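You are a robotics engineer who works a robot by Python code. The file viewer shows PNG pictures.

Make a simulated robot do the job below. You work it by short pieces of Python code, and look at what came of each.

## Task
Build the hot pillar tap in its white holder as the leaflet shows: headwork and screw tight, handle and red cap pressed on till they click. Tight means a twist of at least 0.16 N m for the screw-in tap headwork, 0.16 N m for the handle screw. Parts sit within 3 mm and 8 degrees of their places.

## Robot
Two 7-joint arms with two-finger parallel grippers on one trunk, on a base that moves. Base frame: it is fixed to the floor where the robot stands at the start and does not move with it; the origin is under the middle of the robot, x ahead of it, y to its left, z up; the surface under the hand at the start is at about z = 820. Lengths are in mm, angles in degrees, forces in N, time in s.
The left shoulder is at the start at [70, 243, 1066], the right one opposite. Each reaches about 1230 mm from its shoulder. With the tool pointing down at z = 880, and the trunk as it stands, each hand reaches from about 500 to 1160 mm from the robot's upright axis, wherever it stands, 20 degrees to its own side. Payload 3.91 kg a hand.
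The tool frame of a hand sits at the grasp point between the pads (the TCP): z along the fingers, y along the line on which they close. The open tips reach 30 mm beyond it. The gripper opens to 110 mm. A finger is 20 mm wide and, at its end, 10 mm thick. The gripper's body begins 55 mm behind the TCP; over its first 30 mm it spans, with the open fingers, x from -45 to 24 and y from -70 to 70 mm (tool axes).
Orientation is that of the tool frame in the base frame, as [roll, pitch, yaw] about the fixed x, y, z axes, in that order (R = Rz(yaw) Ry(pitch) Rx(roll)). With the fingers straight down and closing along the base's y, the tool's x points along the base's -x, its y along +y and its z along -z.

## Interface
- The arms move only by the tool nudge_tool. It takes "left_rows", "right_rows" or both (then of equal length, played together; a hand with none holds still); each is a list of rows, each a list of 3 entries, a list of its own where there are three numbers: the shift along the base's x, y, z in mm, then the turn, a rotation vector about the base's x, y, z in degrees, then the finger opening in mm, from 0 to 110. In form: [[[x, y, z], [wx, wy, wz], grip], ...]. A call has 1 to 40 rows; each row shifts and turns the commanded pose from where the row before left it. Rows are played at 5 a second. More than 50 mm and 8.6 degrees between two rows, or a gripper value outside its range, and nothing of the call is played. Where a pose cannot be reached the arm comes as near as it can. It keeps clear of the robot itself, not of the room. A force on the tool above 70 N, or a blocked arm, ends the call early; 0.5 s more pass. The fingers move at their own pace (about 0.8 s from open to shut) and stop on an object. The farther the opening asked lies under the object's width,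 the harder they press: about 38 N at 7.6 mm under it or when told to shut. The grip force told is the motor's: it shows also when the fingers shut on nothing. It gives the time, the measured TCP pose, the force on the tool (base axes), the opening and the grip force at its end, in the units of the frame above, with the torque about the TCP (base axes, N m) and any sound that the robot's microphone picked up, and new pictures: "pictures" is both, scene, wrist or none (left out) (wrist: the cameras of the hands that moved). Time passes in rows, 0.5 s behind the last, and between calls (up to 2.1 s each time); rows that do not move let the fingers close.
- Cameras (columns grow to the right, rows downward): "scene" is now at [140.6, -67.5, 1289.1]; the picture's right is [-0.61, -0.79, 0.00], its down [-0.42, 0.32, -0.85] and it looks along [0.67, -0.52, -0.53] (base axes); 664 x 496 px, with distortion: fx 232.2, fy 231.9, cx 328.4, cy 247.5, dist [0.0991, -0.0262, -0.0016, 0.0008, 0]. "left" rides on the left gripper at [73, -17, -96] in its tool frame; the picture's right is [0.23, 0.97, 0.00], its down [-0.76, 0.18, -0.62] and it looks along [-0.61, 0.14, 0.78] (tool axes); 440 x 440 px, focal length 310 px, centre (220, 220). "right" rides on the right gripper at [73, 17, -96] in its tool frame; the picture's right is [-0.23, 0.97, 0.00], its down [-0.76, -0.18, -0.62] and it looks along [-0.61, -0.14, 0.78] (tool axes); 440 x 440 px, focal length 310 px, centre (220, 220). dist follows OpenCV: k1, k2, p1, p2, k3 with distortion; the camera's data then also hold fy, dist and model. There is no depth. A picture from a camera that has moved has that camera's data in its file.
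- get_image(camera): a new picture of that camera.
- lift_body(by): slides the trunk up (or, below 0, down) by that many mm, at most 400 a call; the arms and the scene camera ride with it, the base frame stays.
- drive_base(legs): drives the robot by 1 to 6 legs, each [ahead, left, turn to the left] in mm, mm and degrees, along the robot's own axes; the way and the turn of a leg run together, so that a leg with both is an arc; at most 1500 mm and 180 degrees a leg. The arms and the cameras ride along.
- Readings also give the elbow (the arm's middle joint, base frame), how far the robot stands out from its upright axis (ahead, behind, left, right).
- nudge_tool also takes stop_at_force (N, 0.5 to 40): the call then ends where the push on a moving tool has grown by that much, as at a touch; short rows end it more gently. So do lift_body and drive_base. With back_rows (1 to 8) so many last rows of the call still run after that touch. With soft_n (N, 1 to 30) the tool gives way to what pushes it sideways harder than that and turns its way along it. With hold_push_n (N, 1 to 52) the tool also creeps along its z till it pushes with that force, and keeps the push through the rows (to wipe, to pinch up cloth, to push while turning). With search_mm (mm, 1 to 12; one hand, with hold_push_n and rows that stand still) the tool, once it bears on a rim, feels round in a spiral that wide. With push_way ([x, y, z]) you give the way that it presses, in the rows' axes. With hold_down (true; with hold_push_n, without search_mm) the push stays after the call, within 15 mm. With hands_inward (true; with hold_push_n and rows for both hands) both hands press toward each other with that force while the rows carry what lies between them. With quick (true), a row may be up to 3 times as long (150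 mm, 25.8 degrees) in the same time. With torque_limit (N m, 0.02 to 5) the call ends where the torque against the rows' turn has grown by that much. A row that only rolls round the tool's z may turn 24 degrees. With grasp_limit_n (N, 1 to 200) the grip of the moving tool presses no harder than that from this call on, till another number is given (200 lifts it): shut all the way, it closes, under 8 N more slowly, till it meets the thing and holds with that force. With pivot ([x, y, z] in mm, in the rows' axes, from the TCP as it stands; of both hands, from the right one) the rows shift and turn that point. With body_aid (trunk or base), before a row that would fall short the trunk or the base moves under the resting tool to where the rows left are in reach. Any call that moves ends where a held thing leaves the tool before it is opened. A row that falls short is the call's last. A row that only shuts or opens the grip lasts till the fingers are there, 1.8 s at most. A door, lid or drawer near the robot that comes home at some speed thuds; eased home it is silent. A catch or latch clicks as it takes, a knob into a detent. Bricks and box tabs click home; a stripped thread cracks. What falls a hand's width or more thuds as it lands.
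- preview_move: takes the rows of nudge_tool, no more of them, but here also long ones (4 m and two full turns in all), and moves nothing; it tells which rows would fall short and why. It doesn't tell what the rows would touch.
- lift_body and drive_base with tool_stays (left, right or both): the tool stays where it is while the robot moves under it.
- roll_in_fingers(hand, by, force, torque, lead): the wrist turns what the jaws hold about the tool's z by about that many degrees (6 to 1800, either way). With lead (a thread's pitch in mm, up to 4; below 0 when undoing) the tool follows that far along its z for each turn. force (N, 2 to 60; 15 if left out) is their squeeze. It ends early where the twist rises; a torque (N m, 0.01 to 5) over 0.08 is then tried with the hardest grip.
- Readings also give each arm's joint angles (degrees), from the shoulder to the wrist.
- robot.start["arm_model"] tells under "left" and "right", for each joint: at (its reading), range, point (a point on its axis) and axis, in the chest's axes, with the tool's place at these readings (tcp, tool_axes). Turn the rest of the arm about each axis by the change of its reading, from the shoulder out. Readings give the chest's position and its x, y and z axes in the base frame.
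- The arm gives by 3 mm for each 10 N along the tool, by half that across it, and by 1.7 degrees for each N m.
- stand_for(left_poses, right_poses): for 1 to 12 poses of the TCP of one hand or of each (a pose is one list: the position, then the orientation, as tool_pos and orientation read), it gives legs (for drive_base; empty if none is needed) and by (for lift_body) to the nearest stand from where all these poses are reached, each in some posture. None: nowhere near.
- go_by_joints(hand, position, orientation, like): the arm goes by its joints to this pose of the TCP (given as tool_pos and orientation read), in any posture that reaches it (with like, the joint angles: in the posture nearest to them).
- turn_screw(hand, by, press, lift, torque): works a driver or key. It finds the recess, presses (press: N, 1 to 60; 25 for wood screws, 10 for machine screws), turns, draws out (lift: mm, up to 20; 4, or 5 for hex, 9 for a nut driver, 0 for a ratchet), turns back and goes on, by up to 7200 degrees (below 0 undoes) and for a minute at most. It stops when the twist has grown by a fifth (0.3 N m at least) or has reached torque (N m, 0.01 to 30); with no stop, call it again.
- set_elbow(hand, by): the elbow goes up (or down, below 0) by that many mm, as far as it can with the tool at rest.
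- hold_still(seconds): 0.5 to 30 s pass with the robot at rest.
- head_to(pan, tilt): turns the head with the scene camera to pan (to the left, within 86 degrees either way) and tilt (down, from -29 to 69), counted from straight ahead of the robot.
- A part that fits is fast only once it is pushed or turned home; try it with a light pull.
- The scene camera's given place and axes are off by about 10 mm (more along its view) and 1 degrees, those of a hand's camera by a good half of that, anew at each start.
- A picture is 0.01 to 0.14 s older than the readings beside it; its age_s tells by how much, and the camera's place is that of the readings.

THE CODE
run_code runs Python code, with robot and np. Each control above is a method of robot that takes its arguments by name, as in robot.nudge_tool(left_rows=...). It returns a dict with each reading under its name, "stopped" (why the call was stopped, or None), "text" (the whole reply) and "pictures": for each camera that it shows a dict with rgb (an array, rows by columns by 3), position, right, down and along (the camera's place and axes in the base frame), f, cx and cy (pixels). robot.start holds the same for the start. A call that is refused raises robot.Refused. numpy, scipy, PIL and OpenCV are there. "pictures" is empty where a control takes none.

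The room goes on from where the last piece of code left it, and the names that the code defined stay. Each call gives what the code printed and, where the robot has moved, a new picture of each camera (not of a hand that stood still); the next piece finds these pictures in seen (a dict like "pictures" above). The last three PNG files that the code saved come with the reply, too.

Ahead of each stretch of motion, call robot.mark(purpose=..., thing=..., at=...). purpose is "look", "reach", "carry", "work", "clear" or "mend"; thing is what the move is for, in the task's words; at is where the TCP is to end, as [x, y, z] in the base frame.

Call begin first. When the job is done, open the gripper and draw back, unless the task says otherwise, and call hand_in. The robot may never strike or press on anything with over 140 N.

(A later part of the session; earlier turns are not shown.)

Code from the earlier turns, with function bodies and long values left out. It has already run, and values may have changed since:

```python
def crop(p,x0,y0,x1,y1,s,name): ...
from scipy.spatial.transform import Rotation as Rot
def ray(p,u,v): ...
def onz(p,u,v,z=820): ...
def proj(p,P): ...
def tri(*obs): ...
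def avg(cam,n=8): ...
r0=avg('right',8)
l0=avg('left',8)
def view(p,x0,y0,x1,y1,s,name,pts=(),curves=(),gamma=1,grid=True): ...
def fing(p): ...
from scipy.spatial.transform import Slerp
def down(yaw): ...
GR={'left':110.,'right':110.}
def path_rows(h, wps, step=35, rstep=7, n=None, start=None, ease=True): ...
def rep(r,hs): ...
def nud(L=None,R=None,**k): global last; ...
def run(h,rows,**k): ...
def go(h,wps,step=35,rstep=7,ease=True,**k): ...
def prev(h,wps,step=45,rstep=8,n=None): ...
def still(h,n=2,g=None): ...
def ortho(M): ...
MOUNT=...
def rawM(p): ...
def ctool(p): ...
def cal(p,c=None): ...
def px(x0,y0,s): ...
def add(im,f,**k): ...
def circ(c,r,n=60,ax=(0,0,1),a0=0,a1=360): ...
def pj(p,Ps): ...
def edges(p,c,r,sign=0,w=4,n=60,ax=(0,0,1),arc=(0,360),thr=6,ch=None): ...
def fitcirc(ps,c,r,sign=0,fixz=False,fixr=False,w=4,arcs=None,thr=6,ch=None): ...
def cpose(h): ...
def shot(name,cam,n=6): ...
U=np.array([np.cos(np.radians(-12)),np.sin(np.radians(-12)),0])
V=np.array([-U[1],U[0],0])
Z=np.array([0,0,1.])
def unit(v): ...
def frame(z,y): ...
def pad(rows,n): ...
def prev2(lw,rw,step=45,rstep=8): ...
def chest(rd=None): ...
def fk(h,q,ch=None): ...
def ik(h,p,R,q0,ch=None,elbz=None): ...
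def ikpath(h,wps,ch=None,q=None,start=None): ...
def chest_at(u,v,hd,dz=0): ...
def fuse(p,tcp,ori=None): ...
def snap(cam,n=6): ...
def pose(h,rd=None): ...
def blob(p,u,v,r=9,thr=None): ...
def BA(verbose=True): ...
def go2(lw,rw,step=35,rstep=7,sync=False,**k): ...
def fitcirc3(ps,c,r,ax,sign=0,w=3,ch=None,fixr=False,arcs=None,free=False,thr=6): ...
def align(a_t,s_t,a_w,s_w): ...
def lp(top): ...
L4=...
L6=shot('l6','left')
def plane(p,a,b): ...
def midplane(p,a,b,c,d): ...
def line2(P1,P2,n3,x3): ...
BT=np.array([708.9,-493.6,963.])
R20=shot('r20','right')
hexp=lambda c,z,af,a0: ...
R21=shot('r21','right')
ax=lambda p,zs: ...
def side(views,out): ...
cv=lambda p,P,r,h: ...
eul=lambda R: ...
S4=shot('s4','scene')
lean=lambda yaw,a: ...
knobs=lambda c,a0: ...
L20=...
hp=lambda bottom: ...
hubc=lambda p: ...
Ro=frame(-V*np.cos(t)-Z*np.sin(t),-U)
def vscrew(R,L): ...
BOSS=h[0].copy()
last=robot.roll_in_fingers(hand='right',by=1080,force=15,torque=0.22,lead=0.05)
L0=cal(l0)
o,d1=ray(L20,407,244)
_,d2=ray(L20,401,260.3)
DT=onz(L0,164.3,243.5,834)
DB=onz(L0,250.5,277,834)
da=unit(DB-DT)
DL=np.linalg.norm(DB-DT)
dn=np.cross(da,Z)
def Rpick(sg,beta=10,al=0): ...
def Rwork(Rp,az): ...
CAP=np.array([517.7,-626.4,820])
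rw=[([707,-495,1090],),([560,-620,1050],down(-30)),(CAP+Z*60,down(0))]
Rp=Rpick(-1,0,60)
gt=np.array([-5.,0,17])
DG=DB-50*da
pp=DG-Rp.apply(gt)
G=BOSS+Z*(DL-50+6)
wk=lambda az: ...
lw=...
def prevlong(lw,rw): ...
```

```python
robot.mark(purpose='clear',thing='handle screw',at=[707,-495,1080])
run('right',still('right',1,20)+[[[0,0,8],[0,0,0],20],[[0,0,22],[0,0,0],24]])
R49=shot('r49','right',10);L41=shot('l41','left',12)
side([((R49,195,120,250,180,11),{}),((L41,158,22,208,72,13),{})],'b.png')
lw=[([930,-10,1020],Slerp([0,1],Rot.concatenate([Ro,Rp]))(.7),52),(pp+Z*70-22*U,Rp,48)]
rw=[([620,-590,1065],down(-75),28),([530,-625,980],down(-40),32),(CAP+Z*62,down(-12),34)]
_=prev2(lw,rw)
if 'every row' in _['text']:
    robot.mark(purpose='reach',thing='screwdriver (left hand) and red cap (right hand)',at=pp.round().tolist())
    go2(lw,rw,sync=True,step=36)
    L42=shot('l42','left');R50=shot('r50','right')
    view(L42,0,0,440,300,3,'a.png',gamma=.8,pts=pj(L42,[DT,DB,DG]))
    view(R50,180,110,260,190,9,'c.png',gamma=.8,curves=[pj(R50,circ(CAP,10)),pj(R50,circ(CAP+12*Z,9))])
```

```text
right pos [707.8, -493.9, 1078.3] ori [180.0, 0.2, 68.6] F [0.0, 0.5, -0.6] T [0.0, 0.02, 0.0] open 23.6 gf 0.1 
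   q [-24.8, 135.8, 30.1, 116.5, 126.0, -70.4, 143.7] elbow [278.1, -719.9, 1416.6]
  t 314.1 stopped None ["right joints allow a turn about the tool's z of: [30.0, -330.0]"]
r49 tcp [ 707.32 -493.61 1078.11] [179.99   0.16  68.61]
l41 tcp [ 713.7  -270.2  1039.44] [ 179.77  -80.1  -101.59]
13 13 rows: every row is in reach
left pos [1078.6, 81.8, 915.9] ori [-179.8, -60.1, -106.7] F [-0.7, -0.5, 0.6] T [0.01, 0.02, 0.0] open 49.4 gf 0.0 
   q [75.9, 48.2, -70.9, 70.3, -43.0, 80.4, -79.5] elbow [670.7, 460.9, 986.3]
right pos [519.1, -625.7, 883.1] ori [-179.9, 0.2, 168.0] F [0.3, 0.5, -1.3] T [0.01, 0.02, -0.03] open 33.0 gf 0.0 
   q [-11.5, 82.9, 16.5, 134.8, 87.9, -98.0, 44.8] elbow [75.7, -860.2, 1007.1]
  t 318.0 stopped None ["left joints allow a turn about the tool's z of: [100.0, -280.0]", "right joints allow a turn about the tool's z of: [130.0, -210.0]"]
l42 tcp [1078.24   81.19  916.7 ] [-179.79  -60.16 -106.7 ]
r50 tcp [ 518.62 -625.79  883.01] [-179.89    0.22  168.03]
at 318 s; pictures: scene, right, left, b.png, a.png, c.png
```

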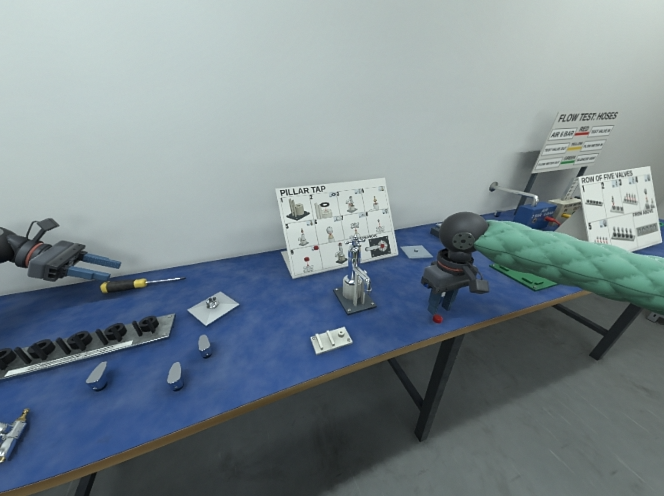

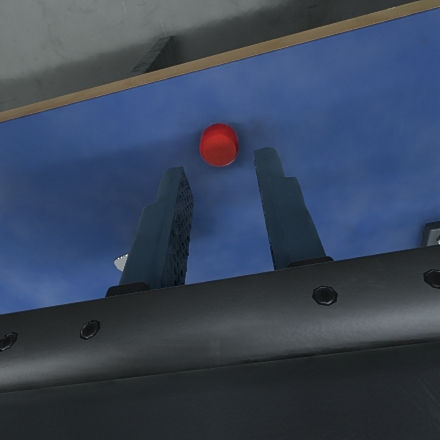

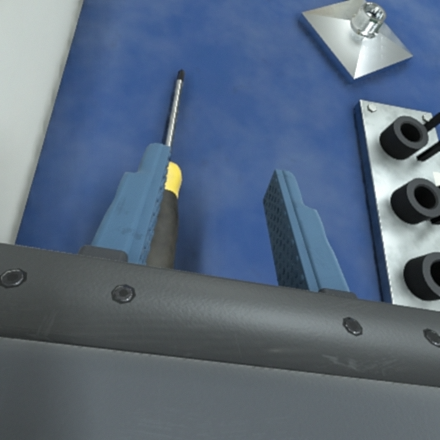

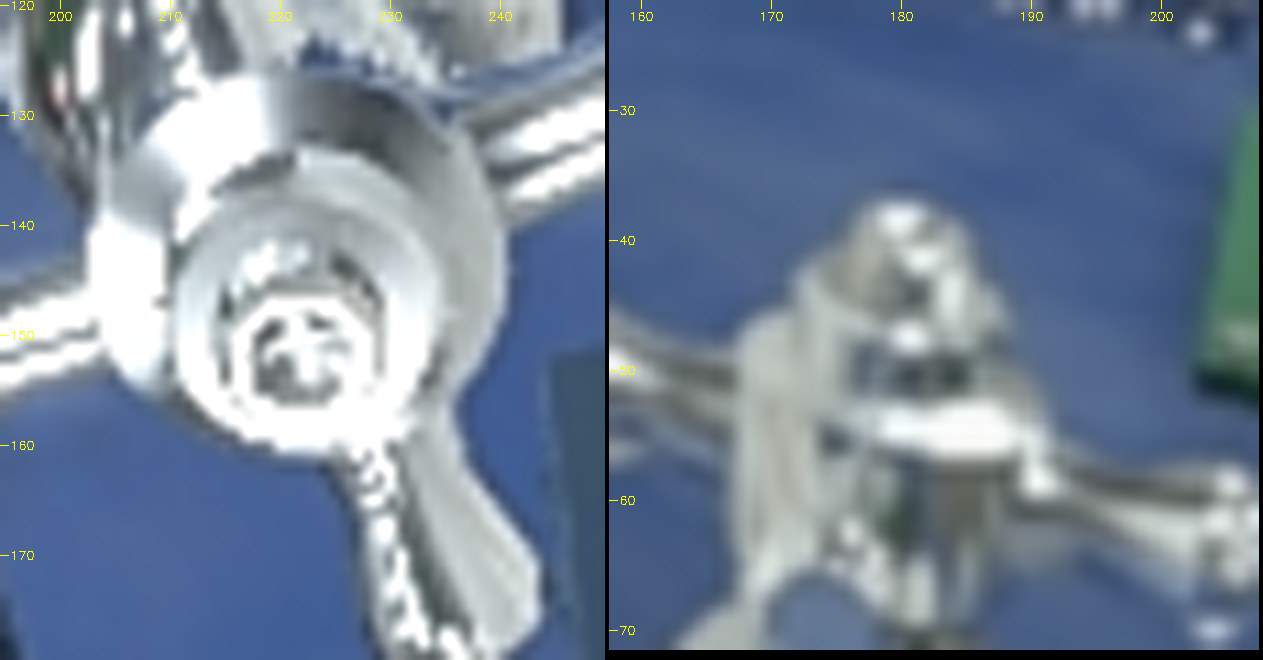

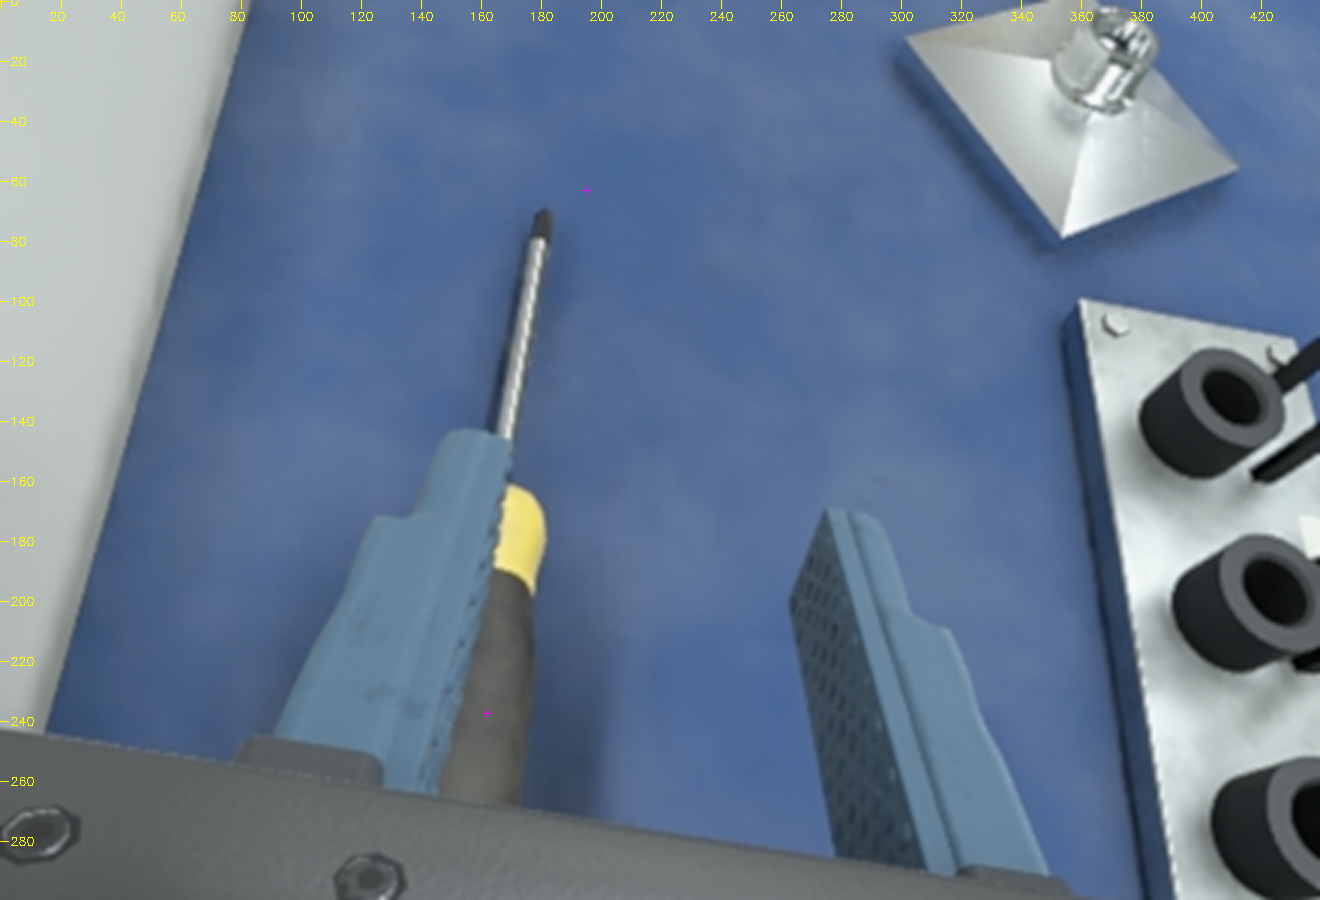

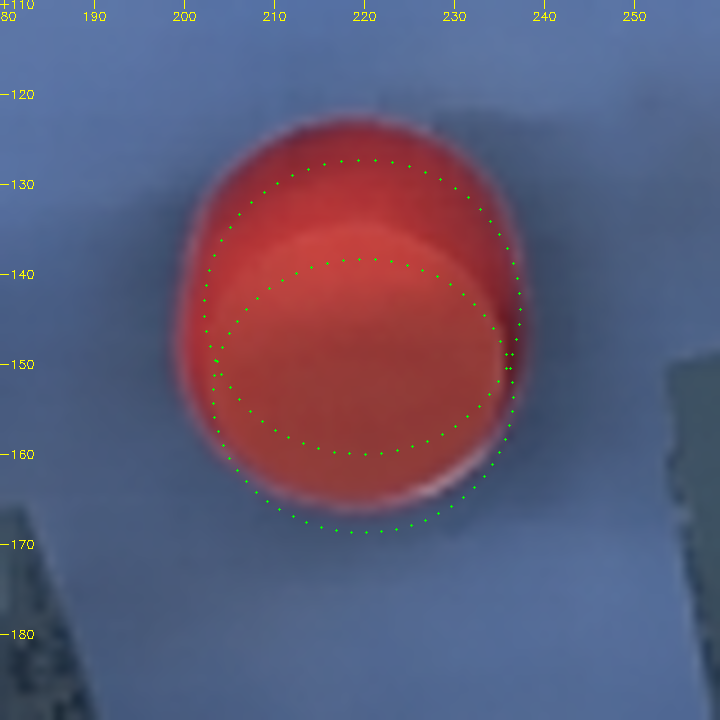

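```python
t1=tri((L42,181.3,69.5),(L0,164.3,243.5));print(t1)
P1=plane(L42,(179.7,80),(168,144));P2=plane(L0,(170.5,246.3),(208,262));P3=plane(L20,(333,233.3),(372,244))
for Pa in(P2,P3):
    x,d=line2(P1,Pa,V,np.array([1089,12,832.]));print(x,(d*np.sign(d[1])).round(4).tolist())
# handle radius from the right silhouette in L42
x,d=line2(P1,P2,V,np.array([1089,12,832.]));d=d*np.sign(d[1])
for q in((178.5,205),(178,225),(175.5,250),(174,266),(181.7,178)):
    o,dd=ray(L42,*q);n=unit(np.cross(dd,d));A=np.array([d,-dd]).T;s_=np.linalg.lstsq(A,o-x,rcond=None)[0];print(q,'r',abs((o-x)@n),'s',s_[0])
for p,q in((L20,(407,244)),(L20,(401,260.3)),(L20,(420,246.5)),(L20,(412,264)),(L0,(235,264)),(L0,(228,277)),(L20,(428,257)),(L0,(250.7,276))):
    o,dd=ray(p,*q);n=unit(np.cross(dd,d));A=np.array([d,-dd]).T;s_=np.linalg.lstsq(A,o-x,rcond=None)[0];print(q,'r',(o-x)@n,'s',s_[0])
for q in((83,1),(15,243)):P=onz(L42,*q,820);print('wall',P@U,P@V)
for q in((380,140),(391,202),(404,275)):P=onz(L42,*q,835);print('fixture',P@U,P@V)
c,r_=fitcirc([R50],CAP+[-1.5,0,0],10.8,-1,fixz=True,ch=(1,0,-1),arcs=[(75,235)])
for z in(831,832,833,834):print(onz(R50,218.8,149.8,z))
```

```text
(array([1063.68,  -87.7 ,  824.52]), [1.0, 1.0])
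[1090.9    11.6   829.61] [0.2589, 0.9639, 0.0621]
[1090.82   11.61  831.19] [0.2591, 0.964, 0.0592]
(178.5, 205) r 14.737255635568655 s 26.841763490575094
(178, 225) r 16.402902781562744 s 42.144108004182605
(175.5, 250) r 17.13858096147335 s 60.19784920184226
(174, 266) r 17.645737195139528 s 71.08095382429562
(181.7, 178) r 14.140539319820844 s 4.403823717371026
(407, 244) r -15.803748863935317 s 61.888659425108216
(401, 260.3) r 15.557016414613088 s 60.22864769307155
(420, 246.5) r -17.844708285297614 s 88.4983359962982
(412, 264) r 16.80493415829184 s 83.78758178963061
(235, 264) r -18.737799223731926 s 58.052892670661386
(228, 277) r 13.24326782417435 s 54.350022890769246
(428, 257) r -3.3295321087940404 s 111.33629583985007
(250.7, 276) r -7.924319363987603 s 103.46811644297043
wall 1153.1475874999385 71.0712987045453
wall 1152.3682043974425 299.9222060497276
fixture 880.1483874264534 182.89563126852673
fixture 880.2162415190355 243.2598842483019
fixture 880.241586739597 303.1550017727607
circle [ 515.52 -625.95  820.  ] r 10.28 n [60] med 0.05
[ 515.67 -626.06  831.  ]
[ 515.23 -625.85  832.  ]
[ 514.78 -625.64  833.  ]
[ 514.34 -625.43  834.  ]
at 318 s; pictures: none, as the robot has not moved
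```

```python
da=unit([0.259,0.964,0.0605]);DF=np.array([1090.9,11.6,830.3]);DT=DF-103*da;DG=DF+72*da;DB=DF+107*da
dh=unit([da[0],da[1],0]);dn=np.cross(dh,Z);t=np.radians(28)
Rp=frame(-dh*np.cos(t)-Z*np.sin(t),-dn);gt=np.array([-4.5,0,15.5]);pp=DG-Rp.apply(gt);print(pp)
CAP=np.array([515.3,-625.9,820])
go2([(pp+Z*38-2*U,Rp,50)],[(CAP+Z*50,down(-12),33)],step=20,sync=True)
L43=shot('l43','left');R51=shot('r51','right')
view(L43,120,0,320,300,3,'a.png',gamma=.8,pts=pj(L43,[DT,DF,DB,DG]),curves=[pj(L43,circ(DG,16,40,da))])
```

```text
[1112.55   92.18  845.91]
left pos [1110.5, 93.4, 885.1] ori [180.0, -61.8, -105.0] F [-0.2, -0.8, 0.1] T [0.02, 0.01, -0.01] open 49.4 gf 0.1 
   q [74.3, 45.3, -70.3, 62.7, -42.6, 81.9, -83.4] elbow [682.4, 436.5, 971.3]
right pos [517.0, -626.5, 870.1] ori [179.9, -0.3, 168.0] F [-0.1, -0.3, 0.1] T [0.01, 0.01, 0.01] open 33.0 gf 0.1 
   q [-12.7, 81.4, 16.6, 134.8, 86.6, -98.4, 44.4] elbow [69.5, -857.5, 991.9]
  t 319.3 stopped None ["left joints allow a turn about the tool's z of: [90.0, -280.0]", "right joints allow a turn about the tool's z of: [130.0, -210.0]"]
l43 tcp [1110.68   92.93  885.03] [-179.9   -61.8  -105.11]
r51 tcp [ 516.35 -626.36  870.25] [179.87  -0.35 167.93]
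at 319 s; pictures: scene, right, left, a.png
```

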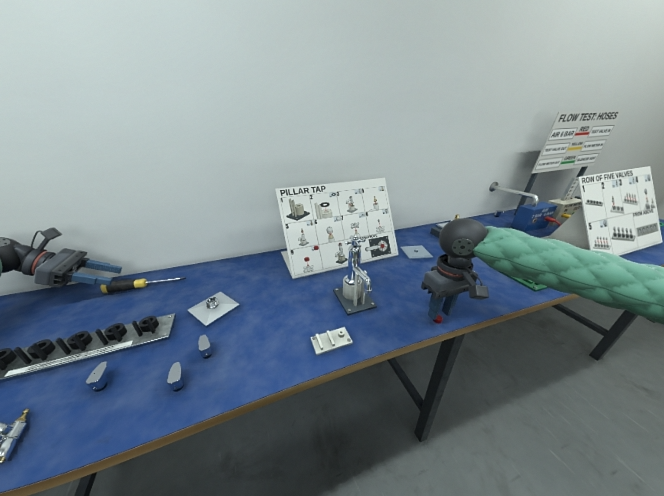

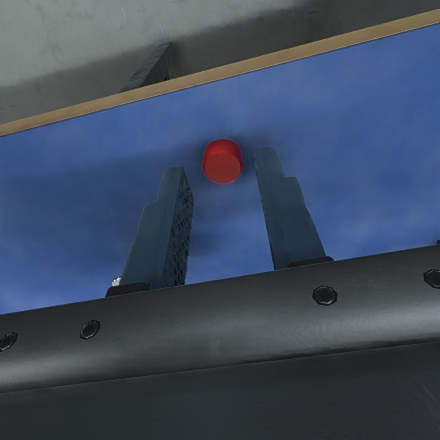

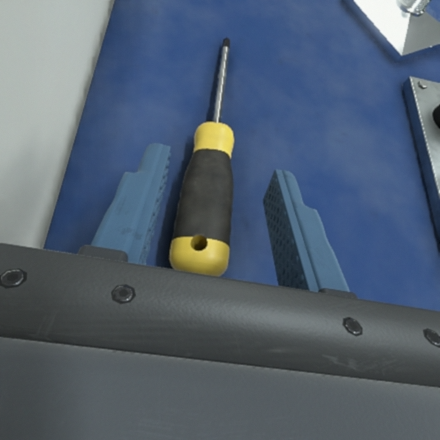

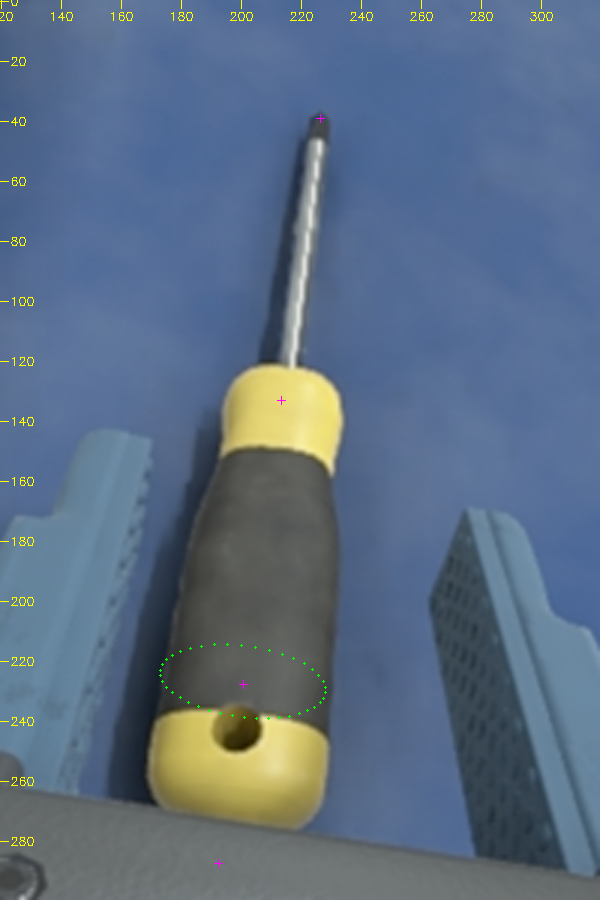

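```python
DF=DF-.6*dn;DT=DF-104*da;DG=DF+72*da;DB=DF+105*da;pp=DG-Rp.apply(gt)
go2([(pp,Rp,49.4)],[(CAP+Z*33.6,down(-12),33)],step=6,sync=True,stop_at_force=6)
print(pose('left')[0]-pp,pose('right')[0]-CAP)
if last['stopped'] is None:
    nud(still('left',2,0),still('right',2,15))
L44=shot('l44','left');R52=shot('r52','right')
side([((L44,140,0,320,260,4),dict(gamma=.8,pts=pj(L44,[DT,DF,DB,DG]))),((R52,180,130,260,210,8),dict(gamma=.8,curves=[pj(R52,circ(ax(R52,[33.6])[0],10.4)),pj(R52,circ(ax(R52,[21.8])[0],9))]))],'a.png')
```

```text
left pos [1113.0, 92.0, 845.1] ori [179.3, -62.1, -104.6] F [0.1, -0.3, 0.8] T [-0.03, 0.01, 0.02] open 49.4 gf 0.1 
   q [71.8, 44.3, -70.0, 60.9, -42.8, 81.5, -85.9] elbow [680.7, 430.2, 949.0]
right pos [513.8, -625.4, 853.3] ori [-179.9, 0.1, 168.0] F [0.2, -0.8, 0.1] T [0.0, 0.03, -0.03] open 33.0 gf 0.2 
   q [-14.1, 80.1, 16.3, 135.1, 84.2, -97.8, 44.1] elbow [66.8, -855.1, 980.2]
  t 322.3 stopped None ["left joints allow a turn about the tool's z of: [90.0, -280.0]", "right joints allow a turn about the tool's z of: [130.0, -210.0]"]
[ 0.97 -0.86 -0.55] [-1.98  0.14 33.14]
left pos [1112.6, 90.5, 846.3] ori [179.9, -61.9, -104.9] F [0.2, 0.2, 0.8] T [0.06, 0.03, 0.0] open 32.3 gf 37.8 
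   q [71.9, 44.4, -70.0, 61.2, -43.0, 81.4, -85.9] elbow [682.6, 427.1, 952.8]
right pos [514.2, -626.2, 852.8] ori [-180.0, 0.2, 168.2] F [-0.4, -0.4, 1.2] T [0.04, 0.01, 0.02] open 19.9 gf 23.1 
   q [-14.2, 79.8, 16.6, 135.2, 84.0, -98.1, 43.9] elbow [68.0, -854.0, 973.9]
  t 323.3 stopped None ['left_mean force: [0.19, 0.08, 0.27]', 'right_mean force: [-0.09, -0.13, -0.4]', "left joints allow a turn about the tool's z of: [90.0, -280.0]", "right joints allow a turn about the tool's z of: [130.0, -210.0]"]
l44 tcp [1112.39   90.19  846.01] [ 179.81  -61.9  -104.86]
r52 tcp [ 514.04 -626.46  852.99] [179.98   0.2  168.15]
at 323 s; pictures: scene, right, left, a.png
```

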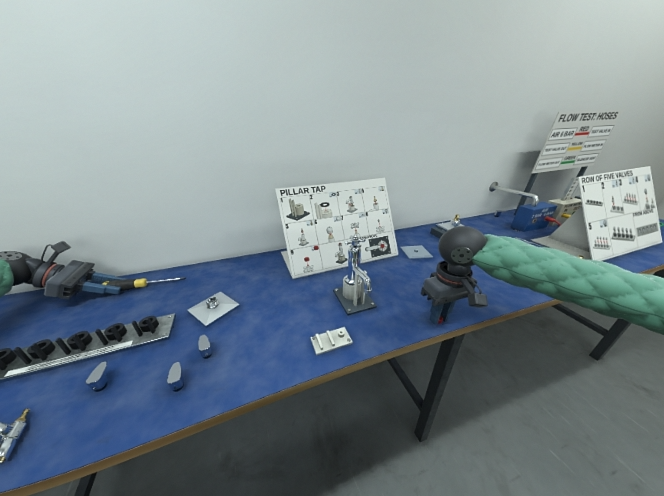

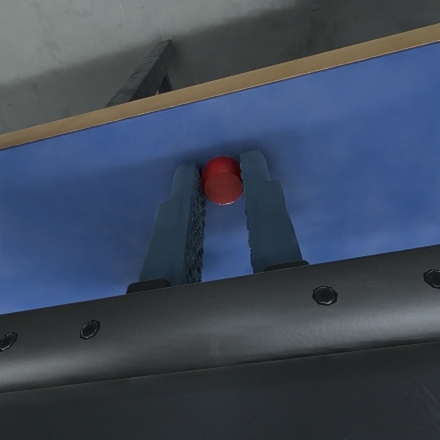

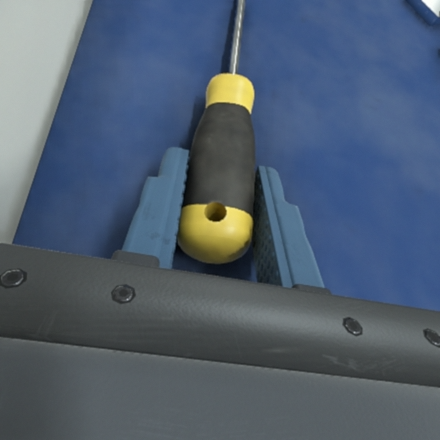

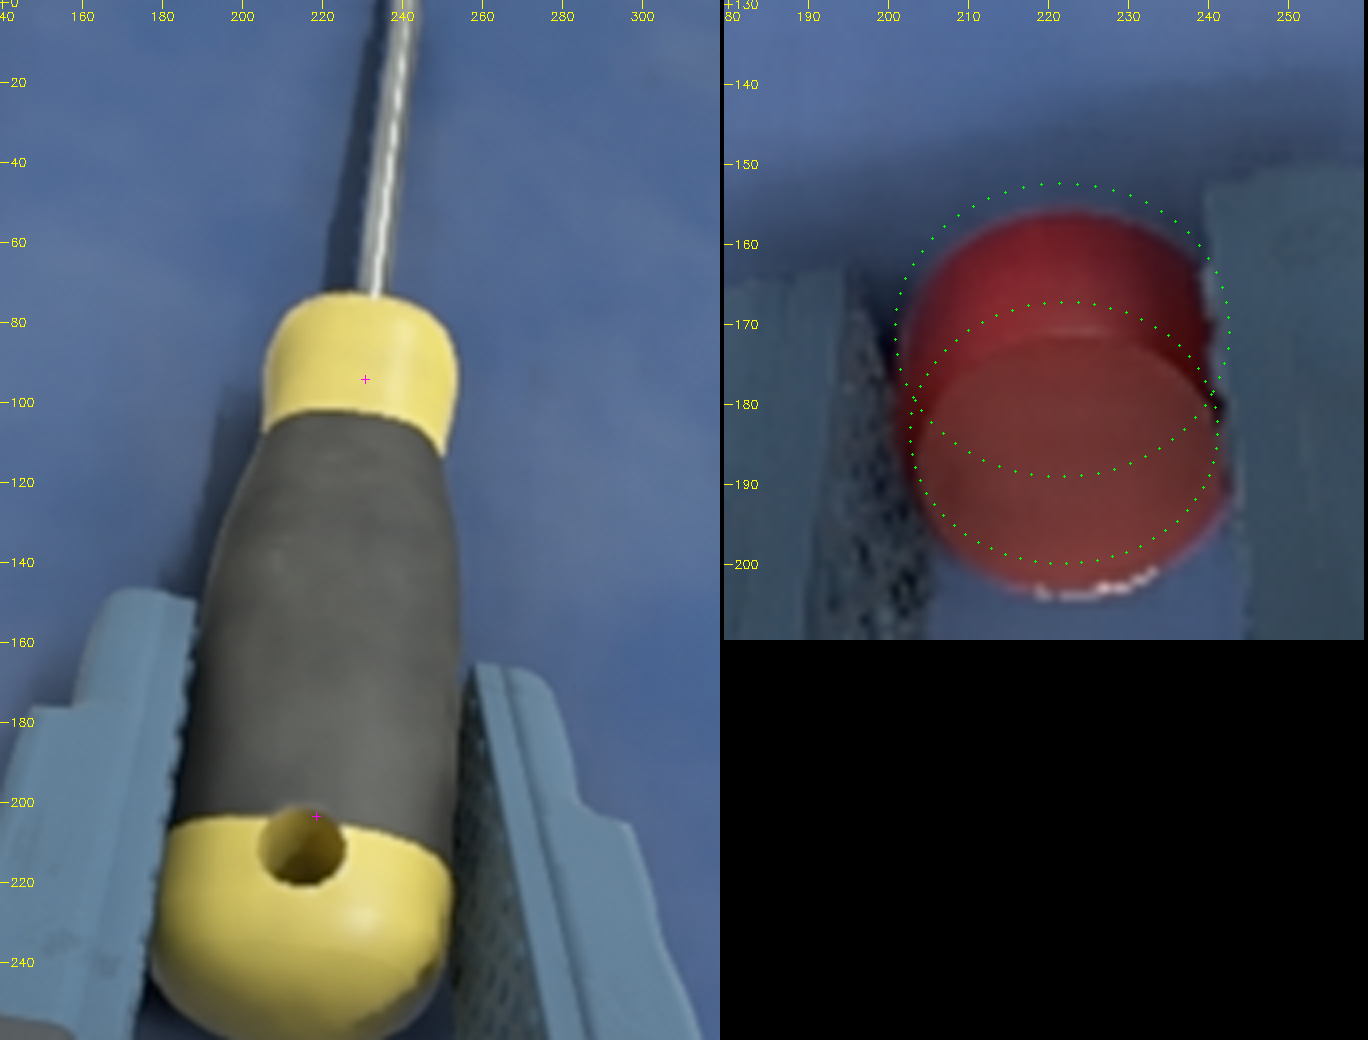

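```python
PICK=(L44['tp'].copy(),L44['tR'])
tp,tR=PICK
da_t=tR.inv().apply(da);DT_t=tR.inv().apply(DT-tp);print(da_t,DT_t)
s_=tri((R49,222.2,151.6),(L41,180.7,39.5));print(s_);SCR=s_[0]
def Rw(az): return align(da_t,np.array([0,0,1.]),Z,np.array([np.cos(np.radians(az)),np.sin(np.radians(az)),0]))
def wk(az,tip): return (np.array(tip)-Rw(az).apply(DT_t),Rw(az))
Rob=lean(86,40);cam=SCR-215*V+130*Z;pob=cam-Rob.apply(MOUNT['right'][0]);print(pob)
rw=[(CAP+Z*75,),([570,-660,1030],lean(35,18)),(pob,Rob)]
for a0 in(30,45):
    lw=[(tp+50*Z-12*U,tR),(900*U+200*V+1080*Z,Slerp([0,1],Rot.concatenate([tR,Rw(-30)]))(.5)),wk(-30,SCR+200*V+50*Z),wk(a0,SCR+14*Z)]
    _=prevlong(lw+[wk(a0,SCR)]+[wk(a,SCR) for a in(0,-30,-60,-75,-90)],rw)
p,R=tp.copy(),tR
for d,rv,g in path_rows('left',lw,36,7.5):
    p=p+d;R=Rot.from_rotvec(rv,degrees=True)*R;T=p+R.apply(DT_t);print(round(T@U),round(T@V),round(T[2]),end=' | ')
```

```text
[-0.42 -0.   -0.91] [ 67.86   0.96 173.81]
(array([ 707.96, -494.23, 1022.05]), [0.5, 0.5])
[ 688.58 -588.2  1125.85]
every row is in reach
every row is in reach
1055 135 838 | 1047 135 872 | 1018 124 883 | 988 115 892 | 960 108 900 | 933 102 908 | 908 97 916 | 885 93 923 | 864 91 931 | 845 89 940 | 829 85 948 | 821 65 956 | 814 46 963 | 808 27 972 | 803 8 981 | 800 -11 991 | 797 -30 1002 | 795 -50 1013 | 794 -70 1026 | 794 -91 1040 | 794 -112 1055 | 795 -134 1070 | 796 -153 1069 | 797 -173 1065 | 797 -192 1062 | 797 -211 1058 | 797 -230 1055 | 797 -250 1051 | 797 -269 1048 | 797 -289 1044 | 796 -308 1041 | 796 -328 1037 | 795 -336 1036 |
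at 323 s; pictures: scene
```

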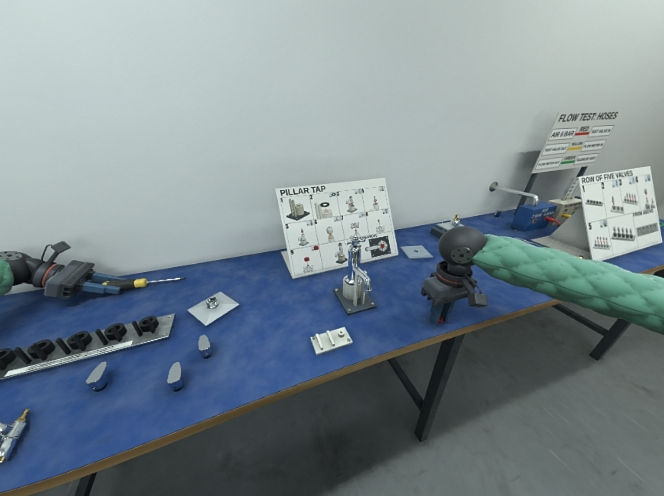

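```python
robot.mark(purpose='carry',thing='screwdriver',at=wk(40,SCR)[0].round().tolist())
go2([lw[0]],[rw[0]],sync=True,step=25)
L45=shot('l45','left')
dif=abs(L45['rgb'][80:250,205:240].astype(float)-L44['rgb'][80:250,205:240]).mean()
def yrow(p):
    im=p['rgb'].astype(int);m=(im[:,:,0]-im[:,:,2]>50)&(im[:,:,0]>110);m[140:]=False;m[:,:190]=False;m[:,270:]=False;m[:55]=False
    Y,X=np.nonzero(m);return round(X.mean(),1),round(Y.mean(),1),Y.min()
print(dif,yrow(L44),yrow(L45))
if abs(yrow(L44)[1]-yrow(L45)[1])<2.5:
    lw[-1]=wk(40,SCR+14*Z)
    go2(lw[1:],rw[1:],sync=True,step=38,rstep=8)
    L46=shot('l46','left');R53=shot('r53','right',10);S7=shot('s7','scene',10);print(yrow(L46))
    def vdrv(L,R,Sx):
        T=L['tp']+L['tR'].apply(DT_t);a=L['tR'].apply(da_t);print('tip model',T,a.round(3).tolist())
        P=[T,T+a*30,SCR];q=proj(R,SCR).astype(int);s=proj(Sx,SCR).astype(int)
        side([((R,q[0]-25,max(0,q[1]-65),q[0]+25,q[1]+20,11),dict(gamma=.85,pts=pj(R,P))),((Sx,s[0]-18,s[1]-45,s[0]+18,s[1]+12,16),dict(gamma=.85,pts=pj(Sx,P)))],'a.png')
    vdrv(L46,R53,S7)
```

```text
left pos [1101.5, 93.1, 895.0] ori [179.7, -62.1, -104.7] F [-0.6, 0.6, -1.7] T [0.03, -0.04, 0.04] open 32.3 gf 38.1 
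   q [74.4, 46.7, -70.2, 65.2, -42.1, 81.2, -82.2] elbow [676.8, 450.1, 976.6]
right pos [515.6, -624.6, 895.9] ori [-180.0, 0.2, 168.1] F [-0.4, -1.0, 0.1] T [-0.02, 0.03, -0.03] open 19.9 gf 22.8 
   q [-11.0, 82.0, 18.0, 135.1, 88.8, -100.0, 44.9] elbow [74.8, -860.2, 997.4]
  t 324.5 stopped None ["left joints allow a turn about the tool's z of: [90.0, -280.0]", "right joints allow a turn about the tool's z of: [120.0, -210.0]"]
l45 tcp [1101.24   93.37  894.77] [ 179.67  -62.04 -104.71]
4.3494117647058825 (np.float64(230.8), np.float64(90.3), np.int64(73)) (np.float64(230.8), np.float64(90.4), np.int64(73))
left pos [701.5, -502.6, 1221.6] ori [-179.9, 24.4, -140.1] F [-0.2, 0.2, -1.5] T [0.03, 0.01, 0.02] open 32.3 gf 37.6 
   q [129.7, -9.3, -98.1, 75.6, -67.6, 102.6, -50.6] elbow [609.9, -43.1, 1401.6]
right pos [687.7, -588.4, 1126.3] ori [179.8, 40.2, -94.0] F [0.7, 0.4, 0.0] T [-0.02, 0.01, -0.01] open 19.9 gf 22.0 
   q [-26.1, 112.8, 35.1, 107.3, 148.8, -75.5, -71.8] elbow [182.9, -830.8, 1259.7]
  t 330.8 stopped None ["left joints allow a turn about the tool's z of: [120.0, -140.0]", "right joints allow a turn about the tool's z of: [260.0, -110.0]"]
l46 tcp [ 701.58 -503.01 1221.92] [-179.88   24.4  -140.18]
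r53 tcp [ 687.6  -587.97 1125.76] [179.89  40.12 -94.  ]
(np.float64(230.3), np.float64(90.4), np.int64(75))
tip model [ 708.88 -496.16 1035.61] [0.002, 0.004, 1.0]
at 331 s; pictures: scene, right, left, a.png
```

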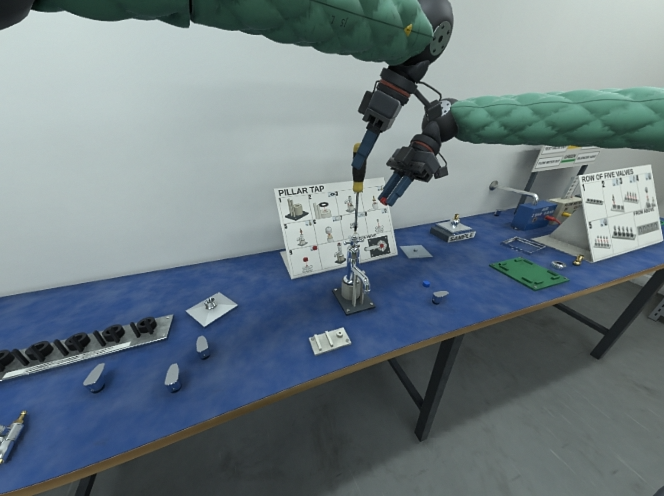

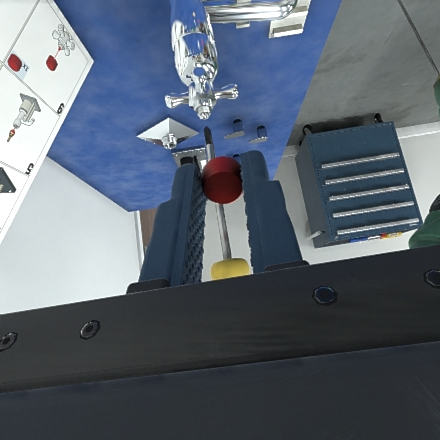

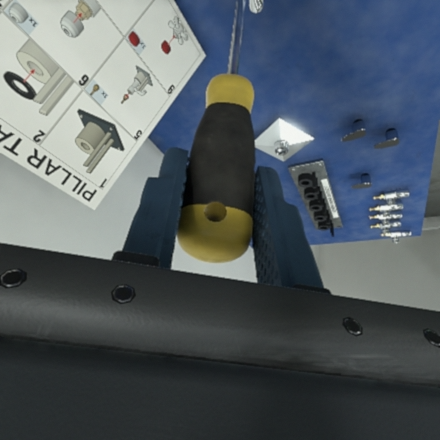

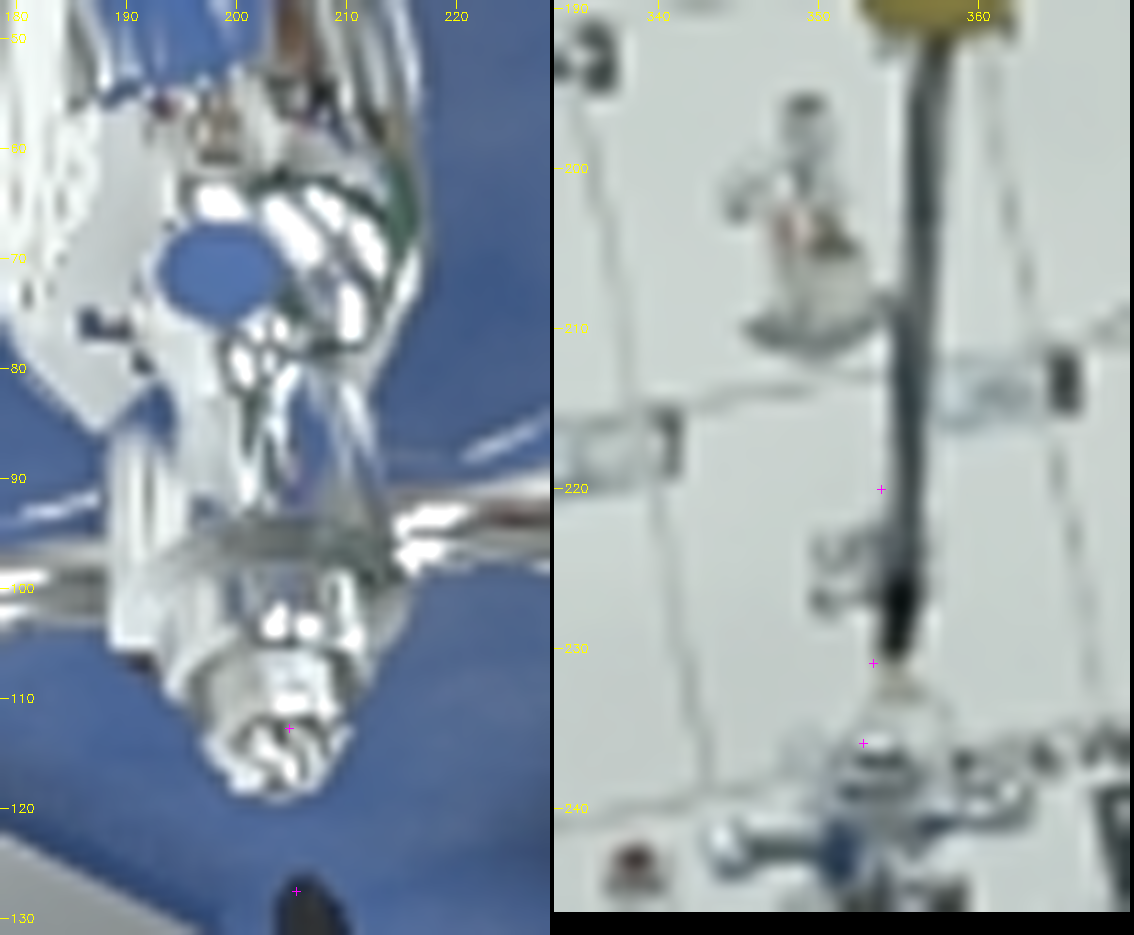

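```python
a=tri((R53,206.2,126.3),(S7,354.5,230.7));b=tri((R53,204.0,115.0),(S7,353.6,236.2));print(a,b,b[0]-a[0])
B2=onz(R53,204.0,115.0,1022);print(B2,onz(R53,206.2,126.3,1035.6))
side([((R53,185,90,225,140,18),dict(gamma=1.3,curves=[pj(R53,circ(B2,3.5,30)),pj(R53,circ(B2-3.5*Z,6.9,40)),pj(R53,circ(B2-9*Z,10.9,50))])),((R53,150,0,260,290,3),dict(gamma=1,curves=[pj(R53,circ(BT,17,40)),pj(R53,[L46['tp']+L46['tR'].apply(DT_t+da_t*s) for s in range(0,120,5)])]))],'a.png')
view(L46,0,0,280,215,5,'b.png')
```

```text
(array([ 707.67, -498.6 , 1036.13]), [0.0, 0.0]) (array([ 707.65, -495.15, 1022.84]), [1.7, 1.7]) [ -0.03   3.45 -13.29]
[ 709.53 -491.29 1022.  ] [ 707.84 -497.72 1035.6 ]
at 331 s; pictures: a.png, b.png
```

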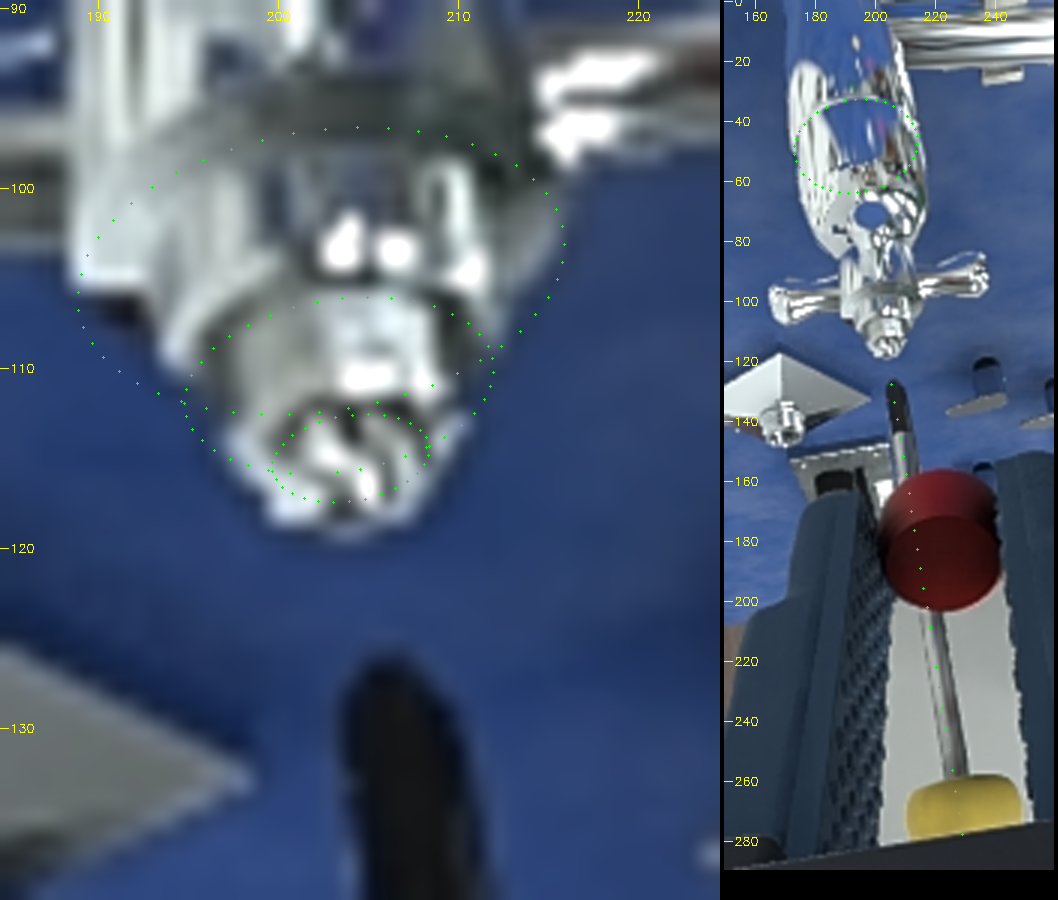

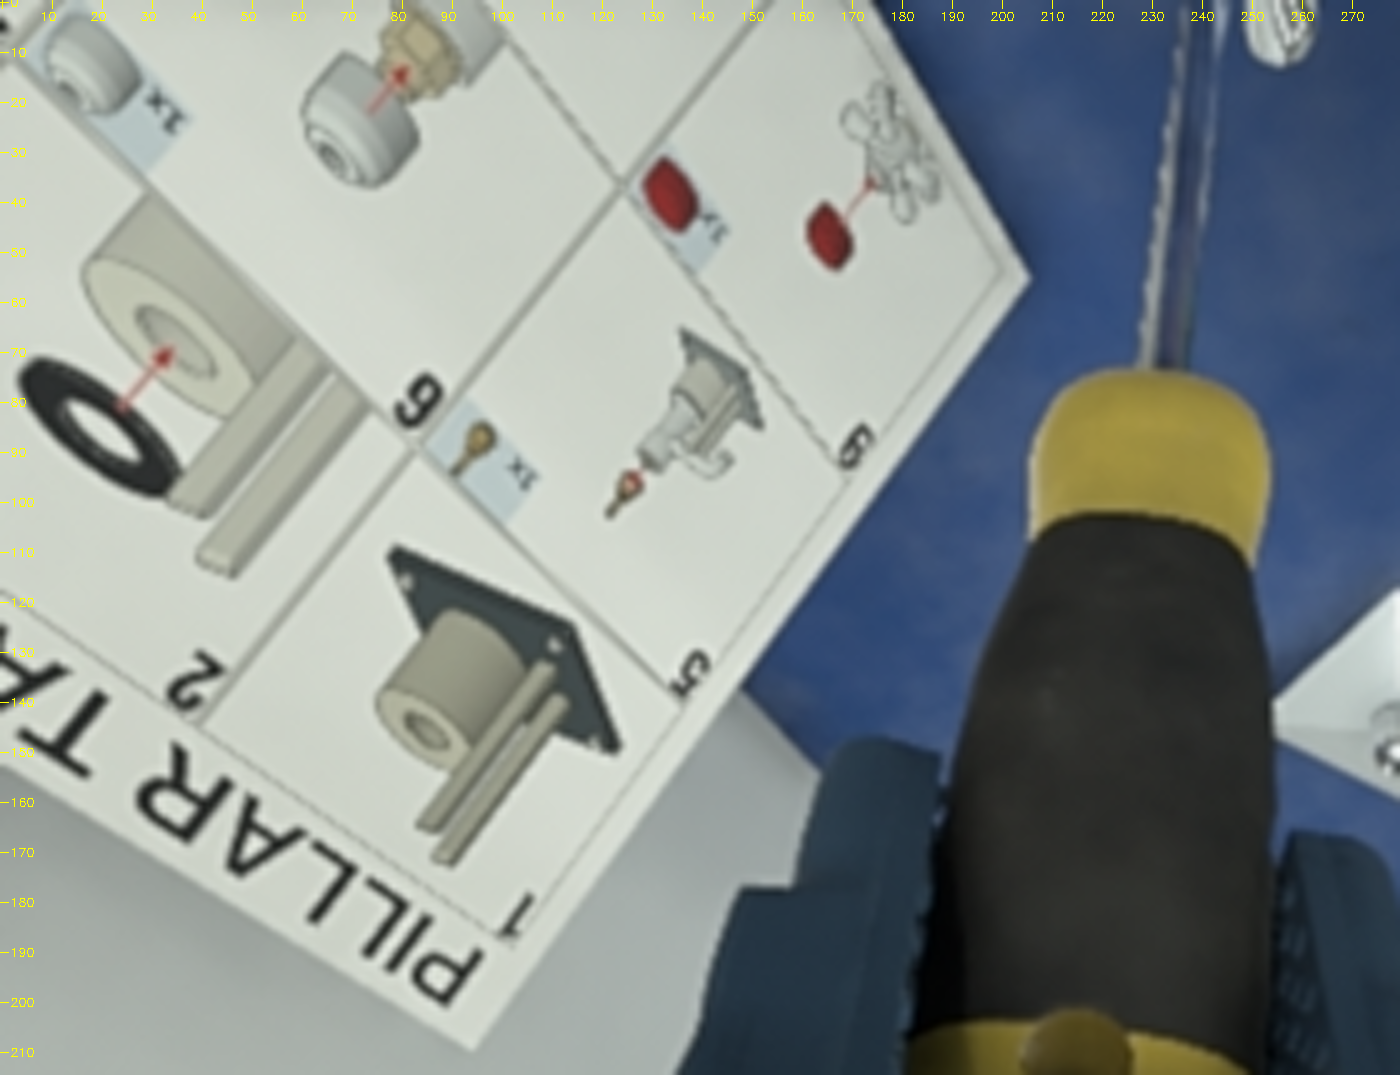

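```python
k=onz(L46,255.3,12.8,1007);print('knob end',k,k-28.7*V)
run('left',[[[.6,2.4,-4.5],[0,0,0],0],[[.3,1.2,-4.5],[0,0,0],0]],stop_at_force=3)
L47=shot('l47','left');R54=shot('r54','right',10);S8=shot('s8','scene',16)
def vdrv(L,R,Sx):
    T=L['tp']+L['tR'].apply(DT_t);a=L['tR'].apply(da_t);print('tip model',T,a.round(3).tolist(),yrow(L))
    side([((R,185,90,225,140,17),dict(gamma=1.1)),((Sx,340,215,368,250,24),dict(gamma=1))],'a.png')
vdrv(L47,R54,S8)
```

```text
knob end [ 717.62 -466.7  1007.  ] [ 711.65 -494.77 1007.  ]
left pos [701.3, -497.8, 1212.6] ori [-179.9, 24.6, -140.2] F [0.0, 0.2, -1.5] T [0.02, 0.0, 0.01] open 32.3 gf 38.2 
   q [129.3, -8.8, -98.3, 76.9, -67.9, 102.1, -50.0] elbow [615.6, -34.9, 1401.2]
  t 332.3 stopped None ["left joints allow a turn about the tool's z of: [120.0, -150.0]"]
l47 tcp [ 700.99 -497.78 1213.44] [-179.91   24.54 -140.15]
r54 tcp [ 687.03 -587.88 1125.31] [179.88  40.24 -94.22]
tip model [ 708.58 -490.56 1027.15] [0.0, 0.002, 1.0] (np.float64(230.2), np.float64(90.4), np.int64(75))
at 332 s; pictures: scene, left, a.png
```

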